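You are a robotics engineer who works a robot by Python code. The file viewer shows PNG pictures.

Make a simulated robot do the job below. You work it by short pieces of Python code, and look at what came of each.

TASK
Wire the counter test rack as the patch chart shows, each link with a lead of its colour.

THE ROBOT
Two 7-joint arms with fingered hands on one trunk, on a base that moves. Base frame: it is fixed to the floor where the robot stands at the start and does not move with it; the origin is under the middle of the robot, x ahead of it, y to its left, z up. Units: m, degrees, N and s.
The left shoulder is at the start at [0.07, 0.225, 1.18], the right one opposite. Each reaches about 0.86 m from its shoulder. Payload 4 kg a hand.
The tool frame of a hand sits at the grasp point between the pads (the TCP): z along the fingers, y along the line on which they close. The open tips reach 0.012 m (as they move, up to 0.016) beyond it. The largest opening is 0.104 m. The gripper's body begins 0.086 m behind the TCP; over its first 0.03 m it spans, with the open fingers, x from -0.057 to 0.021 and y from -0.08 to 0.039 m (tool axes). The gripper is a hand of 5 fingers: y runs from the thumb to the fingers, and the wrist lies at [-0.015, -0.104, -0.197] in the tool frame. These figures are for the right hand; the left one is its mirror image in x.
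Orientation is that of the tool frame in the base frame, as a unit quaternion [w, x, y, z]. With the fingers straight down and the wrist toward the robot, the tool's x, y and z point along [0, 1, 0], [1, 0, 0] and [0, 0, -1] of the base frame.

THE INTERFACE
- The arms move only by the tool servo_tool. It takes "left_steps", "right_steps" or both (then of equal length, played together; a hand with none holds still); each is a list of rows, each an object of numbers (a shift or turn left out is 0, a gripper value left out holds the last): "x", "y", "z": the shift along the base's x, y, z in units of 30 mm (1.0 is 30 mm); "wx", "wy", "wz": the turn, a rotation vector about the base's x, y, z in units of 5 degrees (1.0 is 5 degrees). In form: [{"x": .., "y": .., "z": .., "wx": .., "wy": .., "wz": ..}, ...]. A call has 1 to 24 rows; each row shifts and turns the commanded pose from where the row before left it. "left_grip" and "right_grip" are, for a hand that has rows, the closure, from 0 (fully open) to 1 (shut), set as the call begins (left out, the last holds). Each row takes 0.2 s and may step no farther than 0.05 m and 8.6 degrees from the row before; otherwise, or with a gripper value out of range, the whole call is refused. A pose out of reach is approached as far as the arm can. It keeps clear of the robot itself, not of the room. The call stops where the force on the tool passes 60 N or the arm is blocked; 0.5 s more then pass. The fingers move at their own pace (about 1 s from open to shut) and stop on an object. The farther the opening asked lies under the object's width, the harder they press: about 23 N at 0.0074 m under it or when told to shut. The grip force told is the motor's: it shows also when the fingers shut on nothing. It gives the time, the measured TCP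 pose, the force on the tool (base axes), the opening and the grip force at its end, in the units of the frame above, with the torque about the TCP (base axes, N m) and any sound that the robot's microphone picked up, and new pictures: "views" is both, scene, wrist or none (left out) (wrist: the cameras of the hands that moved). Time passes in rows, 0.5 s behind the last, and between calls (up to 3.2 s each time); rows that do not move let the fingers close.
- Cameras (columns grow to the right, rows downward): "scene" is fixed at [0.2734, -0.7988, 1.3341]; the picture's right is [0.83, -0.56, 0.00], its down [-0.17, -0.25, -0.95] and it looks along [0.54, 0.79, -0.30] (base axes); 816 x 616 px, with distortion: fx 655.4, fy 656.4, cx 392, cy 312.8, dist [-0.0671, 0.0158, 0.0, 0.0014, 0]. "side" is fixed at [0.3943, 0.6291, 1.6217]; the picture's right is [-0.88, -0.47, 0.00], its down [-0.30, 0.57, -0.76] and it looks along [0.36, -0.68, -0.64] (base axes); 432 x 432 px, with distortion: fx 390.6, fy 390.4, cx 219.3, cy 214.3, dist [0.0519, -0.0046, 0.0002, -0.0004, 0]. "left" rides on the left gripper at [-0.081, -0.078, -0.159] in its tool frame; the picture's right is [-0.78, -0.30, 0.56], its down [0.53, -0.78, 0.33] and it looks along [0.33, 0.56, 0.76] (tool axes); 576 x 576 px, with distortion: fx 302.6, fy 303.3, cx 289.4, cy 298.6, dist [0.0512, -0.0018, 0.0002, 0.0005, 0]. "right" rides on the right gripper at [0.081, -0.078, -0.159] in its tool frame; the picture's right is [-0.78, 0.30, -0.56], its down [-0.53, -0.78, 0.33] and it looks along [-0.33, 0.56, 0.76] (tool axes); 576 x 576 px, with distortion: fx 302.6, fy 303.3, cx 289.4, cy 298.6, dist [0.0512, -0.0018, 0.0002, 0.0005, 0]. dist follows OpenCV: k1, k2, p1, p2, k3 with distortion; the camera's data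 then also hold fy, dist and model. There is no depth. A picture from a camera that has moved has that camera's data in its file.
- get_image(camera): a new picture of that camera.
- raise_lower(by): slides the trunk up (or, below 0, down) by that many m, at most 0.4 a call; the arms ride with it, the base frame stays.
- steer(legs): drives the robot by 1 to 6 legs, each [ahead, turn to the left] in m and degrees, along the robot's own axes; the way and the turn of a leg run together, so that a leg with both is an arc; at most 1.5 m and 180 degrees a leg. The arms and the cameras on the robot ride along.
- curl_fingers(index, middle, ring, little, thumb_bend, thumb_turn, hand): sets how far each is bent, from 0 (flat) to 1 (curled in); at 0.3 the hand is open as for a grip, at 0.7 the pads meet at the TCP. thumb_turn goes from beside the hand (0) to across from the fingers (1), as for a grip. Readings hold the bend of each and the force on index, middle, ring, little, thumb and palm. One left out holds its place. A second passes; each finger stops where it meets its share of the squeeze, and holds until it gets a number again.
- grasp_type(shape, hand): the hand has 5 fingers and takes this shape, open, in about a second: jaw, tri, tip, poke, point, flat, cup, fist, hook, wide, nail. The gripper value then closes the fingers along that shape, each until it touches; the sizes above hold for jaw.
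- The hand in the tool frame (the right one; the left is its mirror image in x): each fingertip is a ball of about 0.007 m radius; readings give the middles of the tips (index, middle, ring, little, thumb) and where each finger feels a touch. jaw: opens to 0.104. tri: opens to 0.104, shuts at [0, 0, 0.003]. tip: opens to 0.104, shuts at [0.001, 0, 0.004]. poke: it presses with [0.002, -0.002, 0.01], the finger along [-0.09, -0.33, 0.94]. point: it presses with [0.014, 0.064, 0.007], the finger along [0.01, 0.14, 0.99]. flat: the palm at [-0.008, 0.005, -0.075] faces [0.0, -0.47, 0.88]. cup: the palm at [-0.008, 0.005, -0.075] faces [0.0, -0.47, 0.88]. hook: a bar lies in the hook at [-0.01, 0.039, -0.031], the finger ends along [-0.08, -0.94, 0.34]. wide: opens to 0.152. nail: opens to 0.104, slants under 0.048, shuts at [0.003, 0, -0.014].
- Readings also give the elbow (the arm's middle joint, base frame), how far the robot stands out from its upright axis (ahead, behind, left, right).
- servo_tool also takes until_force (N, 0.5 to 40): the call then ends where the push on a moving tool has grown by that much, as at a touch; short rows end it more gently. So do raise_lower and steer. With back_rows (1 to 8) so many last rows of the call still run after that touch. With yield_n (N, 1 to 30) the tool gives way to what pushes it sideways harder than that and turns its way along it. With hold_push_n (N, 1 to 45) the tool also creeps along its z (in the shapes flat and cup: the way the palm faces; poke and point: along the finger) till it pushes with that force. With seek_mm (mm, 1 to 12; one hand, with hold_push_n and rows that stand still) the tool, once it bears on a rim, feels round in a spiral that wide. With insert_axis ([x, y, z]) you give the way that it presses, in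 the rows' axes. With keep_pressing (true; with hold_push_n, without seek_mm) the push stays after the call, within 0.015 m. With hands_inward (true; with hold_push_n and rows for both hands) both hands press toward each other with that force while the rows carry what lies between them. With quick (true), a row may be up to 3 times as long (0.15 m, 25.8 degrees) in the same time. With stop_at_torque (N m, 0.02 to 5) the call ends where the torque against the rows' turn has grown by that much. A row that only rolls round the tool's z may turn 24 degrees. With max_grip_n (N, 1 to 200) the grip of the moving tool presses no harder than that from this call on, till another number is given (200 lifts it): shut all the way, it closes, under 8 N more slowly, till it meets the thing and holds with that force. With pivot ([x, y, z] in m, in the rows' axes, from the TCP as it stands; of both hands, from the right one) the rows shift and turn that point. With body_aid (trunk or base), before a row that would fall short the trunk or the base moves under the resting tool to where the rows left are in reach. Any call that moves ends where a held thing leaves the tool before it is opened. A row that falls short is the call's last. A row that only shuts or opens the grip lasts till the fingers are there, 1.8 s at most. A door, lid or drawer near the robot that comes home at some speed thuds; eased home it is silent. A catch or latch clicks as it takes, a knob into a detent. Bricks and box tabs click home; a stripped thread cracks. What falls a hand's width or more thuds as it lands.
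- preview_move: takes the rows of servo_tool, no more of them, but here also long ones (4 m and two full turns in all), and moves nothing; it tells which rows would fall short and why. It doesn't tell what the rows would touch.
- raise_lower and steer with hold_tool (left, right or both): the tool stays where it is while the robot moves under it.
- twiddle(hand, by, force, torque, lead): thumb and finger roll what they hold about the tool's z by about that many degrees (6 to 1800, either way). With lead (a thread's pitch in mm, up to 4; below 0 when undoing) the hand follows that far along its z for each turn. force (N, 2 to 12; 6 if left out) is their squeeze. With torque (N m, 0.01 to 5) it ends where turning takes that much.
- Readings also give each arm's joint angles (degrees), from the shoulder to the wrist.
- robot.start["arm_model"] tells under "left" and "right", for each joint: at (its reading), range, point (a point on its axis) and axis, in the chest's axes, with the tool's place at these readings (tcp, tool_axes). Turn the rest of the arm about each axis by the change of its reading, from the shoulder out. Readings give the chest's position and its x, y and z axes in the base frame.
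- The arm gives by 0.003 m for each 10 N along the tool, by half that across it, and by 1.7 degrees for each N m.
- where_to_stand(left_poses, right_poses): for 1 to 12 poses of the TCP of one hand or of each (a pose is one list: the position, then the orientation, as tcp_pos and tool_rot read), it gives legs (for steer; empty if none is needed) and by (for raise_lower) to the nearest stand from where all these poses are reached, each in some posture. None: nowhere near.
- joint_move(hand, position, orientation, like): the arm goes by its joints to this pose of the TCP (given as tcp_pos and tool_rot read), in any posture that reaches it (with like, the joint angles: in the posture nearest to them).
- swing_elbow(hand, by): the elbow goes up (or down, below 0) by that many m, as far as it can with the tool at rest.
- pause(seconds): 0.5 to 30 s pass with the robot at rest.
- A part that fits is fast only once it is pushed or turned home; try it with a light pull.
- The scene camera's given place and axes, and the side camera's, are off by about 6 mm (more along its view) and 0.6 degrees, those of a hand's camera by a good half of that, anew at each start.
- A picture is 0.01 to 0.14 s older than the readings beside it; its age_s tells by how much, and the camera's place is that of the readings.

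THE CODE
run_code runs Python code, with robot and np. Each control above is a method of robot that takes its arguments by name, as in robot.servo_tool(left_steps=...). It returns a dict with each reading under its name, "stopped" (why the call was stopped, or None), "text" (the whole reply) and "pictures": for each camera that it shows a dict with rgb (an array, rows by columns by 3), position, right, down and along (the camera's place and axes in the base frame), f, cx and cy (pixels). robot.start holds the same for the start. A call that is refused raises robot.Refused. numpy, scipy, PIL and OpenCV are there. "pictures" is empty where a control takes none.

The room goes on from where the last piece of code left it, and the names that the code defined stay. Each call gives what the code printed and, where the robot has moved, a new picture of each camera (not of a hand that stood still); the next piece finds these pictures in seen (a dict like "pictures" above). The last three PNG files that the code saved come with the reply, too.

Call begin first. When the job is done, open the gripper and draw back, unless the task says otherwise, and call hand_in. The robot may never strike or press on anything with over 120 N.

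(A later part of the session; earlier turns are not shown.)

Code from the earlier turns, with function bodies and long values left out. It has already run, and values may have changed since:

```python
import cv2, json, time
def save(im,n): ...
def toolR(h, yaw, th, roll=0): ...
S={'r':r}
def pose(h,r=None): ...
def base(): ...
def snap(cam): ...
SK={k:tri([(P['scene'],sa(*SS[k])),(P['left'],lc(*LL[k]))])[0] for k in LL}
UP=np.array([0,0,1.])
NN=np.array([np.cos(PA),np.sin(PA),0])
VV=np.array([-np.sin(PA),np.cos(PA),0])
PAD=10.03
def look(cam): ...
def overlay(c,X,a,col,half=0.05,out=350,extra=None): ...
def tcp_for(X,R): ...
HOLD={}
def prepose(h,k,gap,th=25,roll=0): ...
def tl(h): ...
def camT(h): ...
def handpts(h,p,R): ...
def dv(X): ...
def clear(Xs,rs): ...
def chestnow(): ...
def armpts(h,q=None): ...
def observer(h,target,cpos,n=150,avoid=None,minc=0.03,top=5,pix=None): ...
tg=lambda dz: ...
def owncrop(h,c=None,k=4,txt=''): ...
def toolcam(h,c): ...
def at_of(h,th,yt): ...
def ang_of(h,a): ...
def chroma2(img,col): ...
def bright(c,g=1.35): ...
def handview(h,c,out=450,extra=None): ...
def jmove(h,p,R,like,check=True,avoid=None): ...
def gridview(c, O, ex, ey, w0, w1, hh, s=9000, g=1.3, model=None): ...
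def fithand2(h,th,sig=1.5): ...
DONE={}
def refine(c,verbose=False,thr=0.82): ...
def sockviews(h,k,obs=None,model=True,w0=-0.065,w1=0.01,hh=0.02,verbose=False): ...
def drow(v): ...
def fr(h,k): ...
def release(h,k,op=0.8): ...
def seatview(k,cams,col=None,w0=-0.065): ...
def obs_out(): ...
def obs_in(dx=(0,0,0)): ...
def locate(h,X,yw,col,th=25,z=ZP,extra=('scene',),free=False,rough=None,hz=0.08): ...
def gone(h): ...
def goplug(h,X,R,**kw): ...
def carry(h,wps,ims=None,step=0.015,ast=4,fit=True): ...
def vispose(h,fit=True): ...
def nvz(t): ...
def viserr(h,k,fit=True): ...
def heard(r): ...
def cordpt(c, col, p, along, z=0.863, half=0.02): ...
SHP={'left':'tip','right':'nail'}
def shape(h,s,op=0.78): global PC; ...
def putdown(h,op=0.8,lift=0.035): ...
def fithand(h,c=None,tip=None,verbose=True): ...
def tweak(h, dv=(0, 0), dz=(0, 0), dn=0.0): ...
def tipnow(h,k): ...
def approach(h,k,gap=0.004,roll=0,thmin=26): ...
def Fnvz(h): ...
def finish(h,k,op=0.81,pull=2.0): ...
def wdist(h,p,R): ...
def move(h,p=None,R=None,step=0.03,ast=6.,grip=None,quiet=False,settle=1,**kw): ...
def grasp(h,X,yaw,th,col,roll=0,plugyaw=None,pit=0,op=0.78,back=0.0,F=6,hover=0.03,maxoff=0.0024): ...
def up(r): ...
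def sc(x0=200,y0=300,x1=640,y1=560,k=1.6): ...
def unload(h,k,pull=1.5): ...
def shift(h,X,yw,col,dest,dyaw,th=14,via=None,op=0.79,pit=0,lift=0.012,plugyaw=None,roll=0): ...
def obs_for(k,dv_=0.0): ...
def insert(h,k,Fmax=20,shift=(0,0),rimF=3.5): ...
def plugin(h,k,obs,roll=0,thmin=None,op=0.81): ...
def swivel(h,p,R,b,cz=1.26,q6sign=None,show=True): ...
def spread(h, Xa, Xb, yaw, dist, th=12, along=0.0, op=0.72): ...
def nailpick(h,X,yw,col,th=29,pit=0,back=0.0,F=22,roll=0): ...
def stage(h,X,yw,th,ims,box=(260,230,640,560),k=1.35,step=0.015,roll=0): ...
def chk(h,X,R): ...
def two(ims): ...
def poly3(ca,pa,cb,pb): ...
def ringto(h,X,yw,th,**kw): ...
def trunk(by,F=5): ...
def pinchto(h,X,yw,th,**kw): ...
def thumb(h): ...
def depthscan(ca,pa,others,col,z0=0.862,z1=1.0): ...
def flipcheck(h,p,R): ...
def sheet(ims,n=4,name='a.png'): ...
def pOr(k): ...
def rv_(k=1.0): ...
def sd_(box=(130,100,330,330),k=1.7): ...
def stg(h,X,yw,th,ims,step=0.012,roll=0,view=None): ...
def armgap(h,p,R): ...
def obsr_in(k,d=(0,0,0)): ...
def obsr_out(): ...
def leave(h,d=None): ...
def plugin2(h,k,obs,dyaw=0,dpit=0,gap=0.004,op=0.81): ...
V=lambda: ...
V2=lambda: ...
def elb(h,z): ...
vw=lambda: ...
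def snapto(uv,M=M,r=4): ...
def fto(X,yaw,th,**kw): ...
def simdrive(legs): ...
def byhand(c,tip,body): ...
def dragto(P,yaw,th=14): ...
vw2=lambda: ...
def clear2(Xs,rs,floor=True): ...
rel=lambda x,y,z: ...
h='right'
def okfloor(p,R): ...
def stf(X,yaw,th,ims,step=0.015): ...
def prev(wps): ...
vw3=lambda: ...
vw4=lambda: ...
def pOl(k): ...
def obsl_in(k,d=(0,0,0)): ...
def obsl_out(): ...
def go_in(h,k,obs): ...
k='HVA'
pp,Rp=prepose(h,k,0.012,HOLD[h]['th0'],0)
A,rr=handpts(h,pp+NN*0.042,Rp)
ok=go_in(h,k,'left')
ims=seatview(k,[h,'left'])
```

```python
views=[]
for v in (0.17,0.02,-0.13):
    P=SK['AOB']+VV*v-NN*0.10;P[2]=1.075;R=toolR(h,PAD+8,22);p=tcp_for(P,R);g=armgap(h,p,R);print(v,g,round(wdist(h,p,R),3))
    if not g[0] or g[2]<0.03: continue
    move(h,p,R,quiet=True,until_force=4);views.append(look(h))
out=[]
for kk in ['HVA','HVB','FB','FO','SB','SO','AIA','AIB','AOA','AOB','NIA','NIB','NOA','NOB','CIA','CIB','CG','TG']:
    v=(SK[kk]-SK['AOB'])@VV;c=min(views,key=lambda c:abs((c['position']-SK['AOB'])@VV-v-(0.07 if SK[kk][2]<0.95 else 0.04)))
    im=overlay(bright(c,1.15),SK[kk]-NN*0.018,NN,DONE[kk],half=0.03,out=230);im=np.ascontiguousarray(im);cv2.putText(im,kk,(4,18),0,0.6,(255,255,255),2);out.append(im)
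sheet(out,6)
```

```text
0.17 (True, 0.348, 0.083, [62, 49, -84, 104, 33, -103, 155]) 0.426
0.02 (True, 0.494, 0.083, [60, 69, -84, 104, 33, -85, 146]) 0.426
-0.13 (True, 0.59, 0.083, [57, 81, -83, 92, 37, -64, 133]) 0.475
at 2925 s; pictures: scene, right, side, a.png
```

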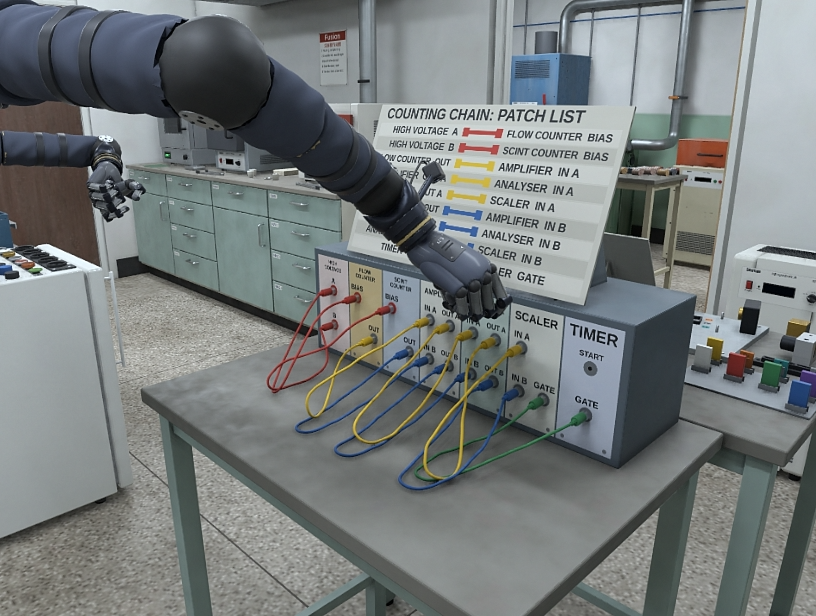

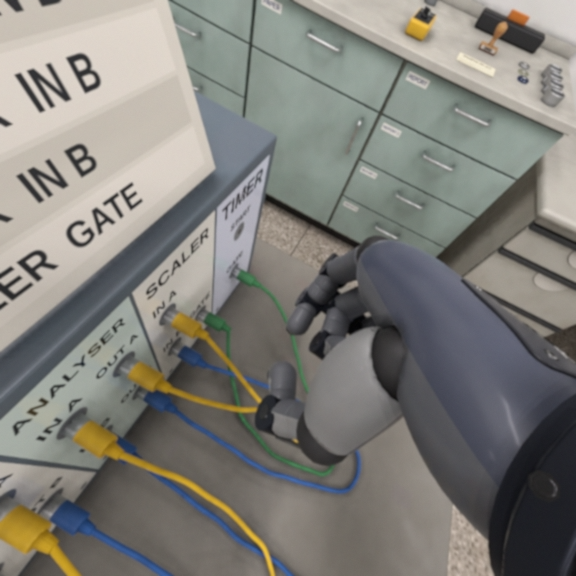

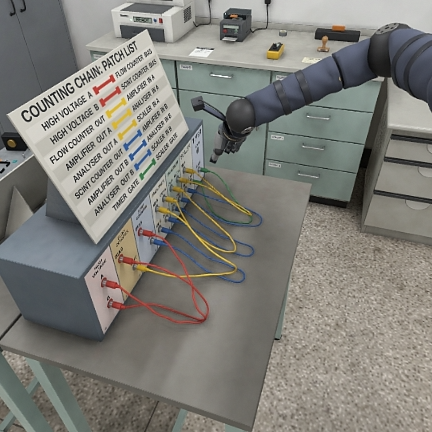

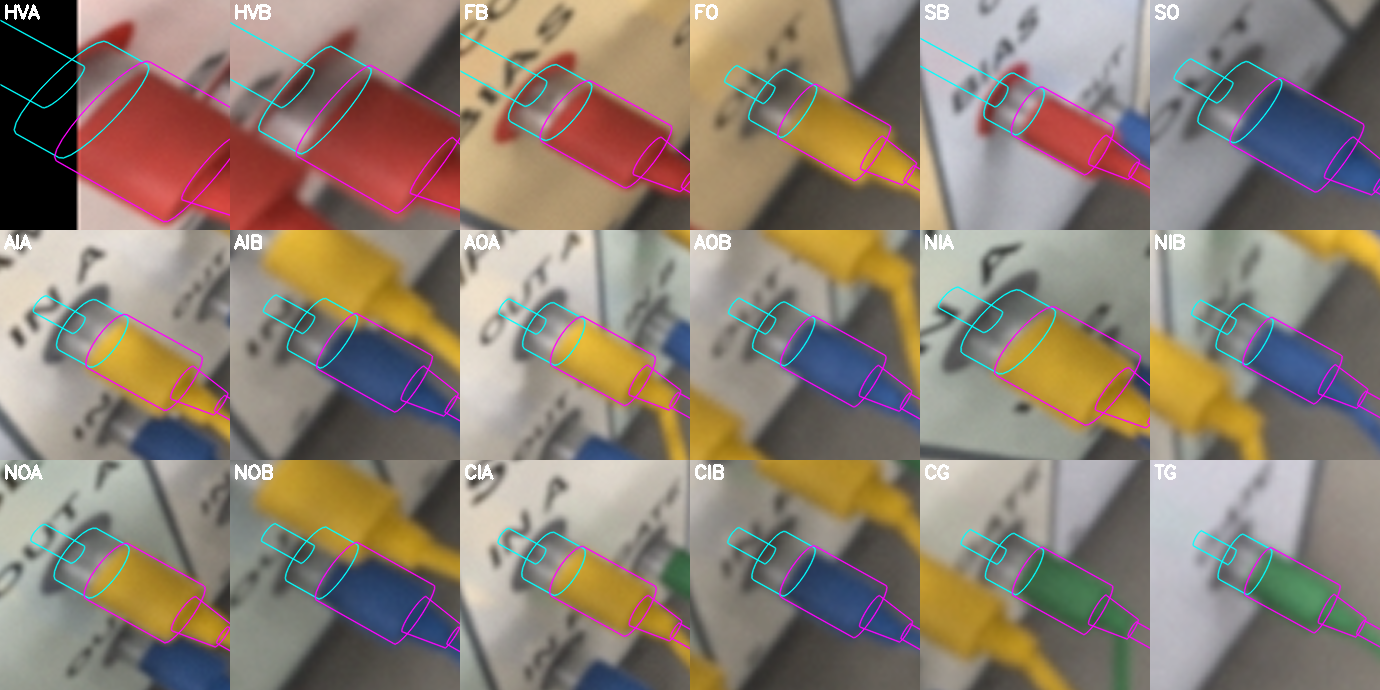

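```python
p,R=pose(h);move(h,[0.66,-0.06,1.12],toolR(h,40,27),until_force=4)
r=up(robot.steer(legs=[[-0.25,0]]));print(r['stopped'],base())
for s in ('left','right'):
    up(robot.grasp_type(shape='jaw',hand=s));SHP[s]='jaw';print(s,S['r'][s+'_finger_gap'],pose(s)[0],S['r'][s+'_force'])
up(robot.pause(seconds=3));print(heard(S['r']))
c=snap('scene')['rgb'];save(cv2.resize(np.ascontiguousarray(c[90:510,250:660]),None,fx=3,fy=3,interpolation=cv2.INTER_CUBIC),'a.png')
```

```text
right at [ 0.657  -0.0607  1.1212] err 3.3mm 0.3deg F [-0.7, 0.3, -0.3] q [52, 109, -90, 140, 16, -60, 146] elb z 1.46
None [-0.0656  0.1588 20.7   ]
left 0.0994 [0.3519 0.5104 1.1522] [0.1, -0.5, -0.2]
right 0.1002 [ 0.4251 -0.1485  1.1202] [0.1, 0.5, 0.1]
[]
at 2943 s; pictures: scene, right, left, side, a.png
```

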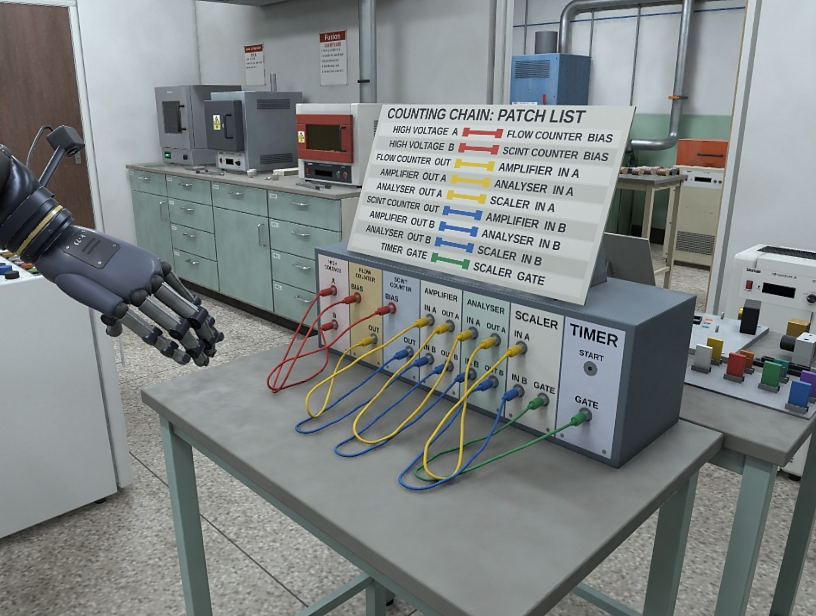

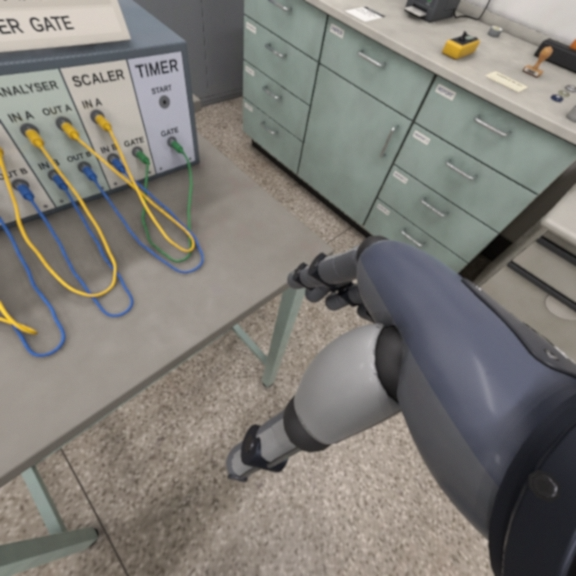

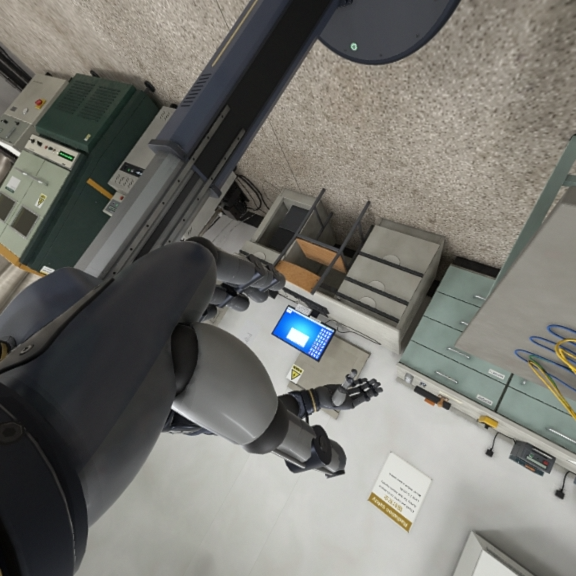

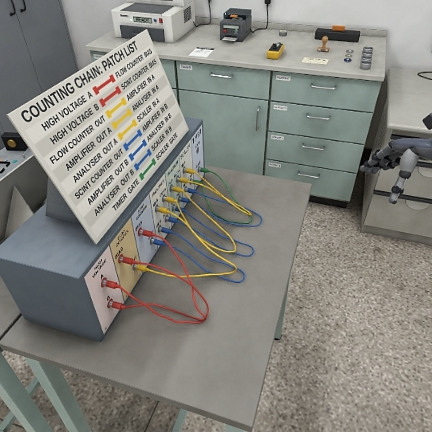

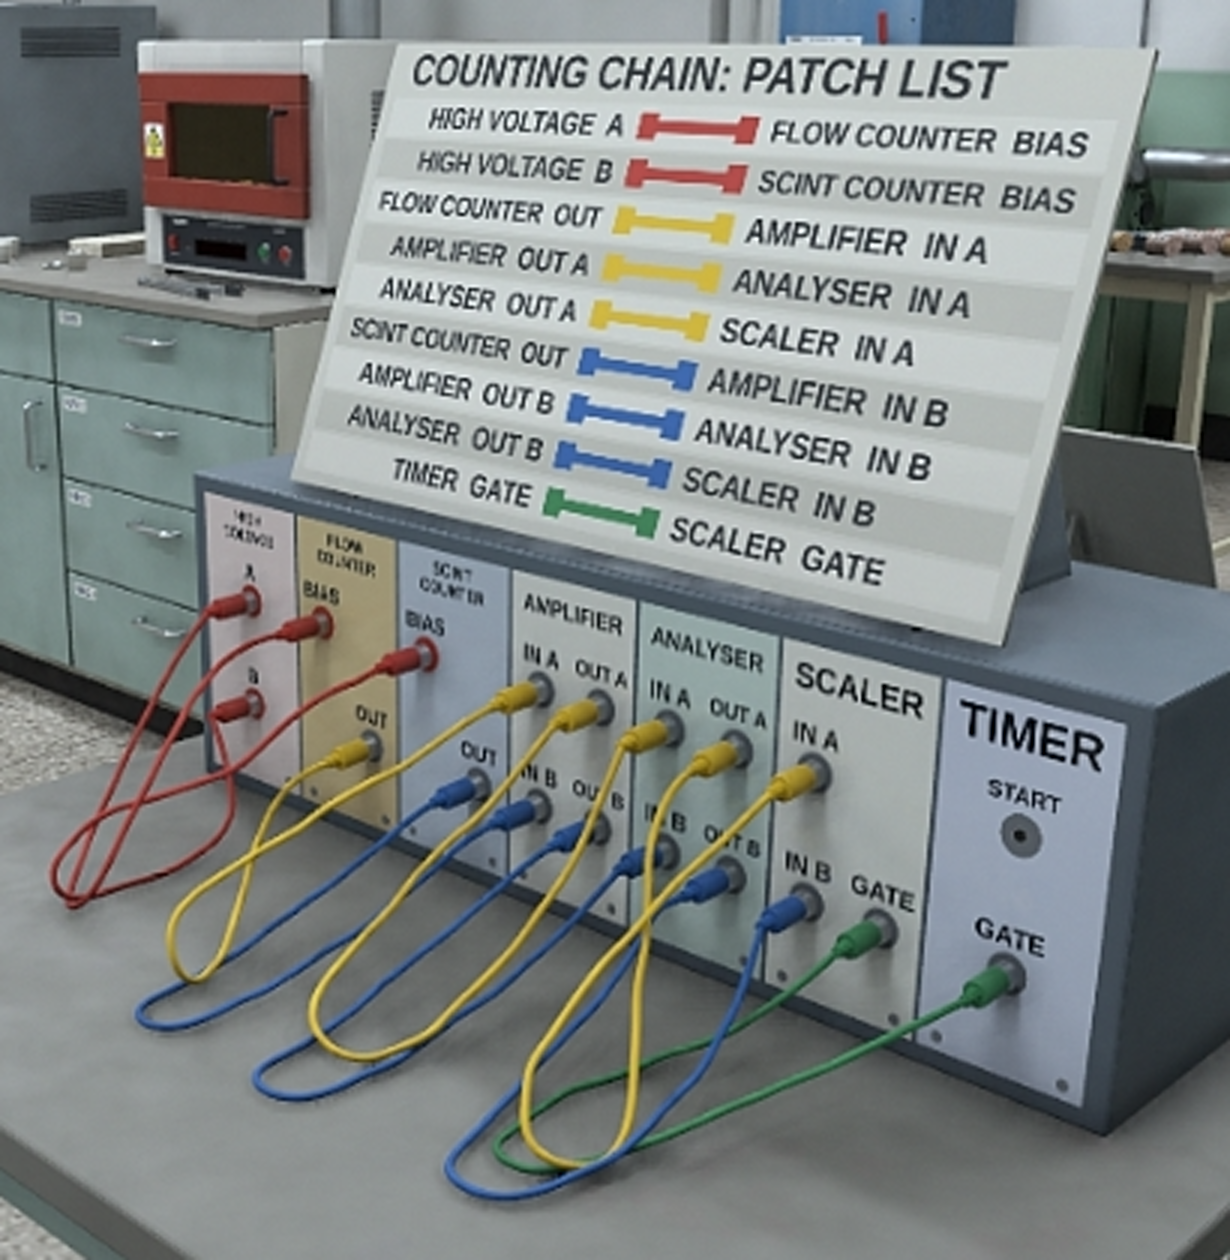

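Request:
hand_in()

```text
Handed in.
```

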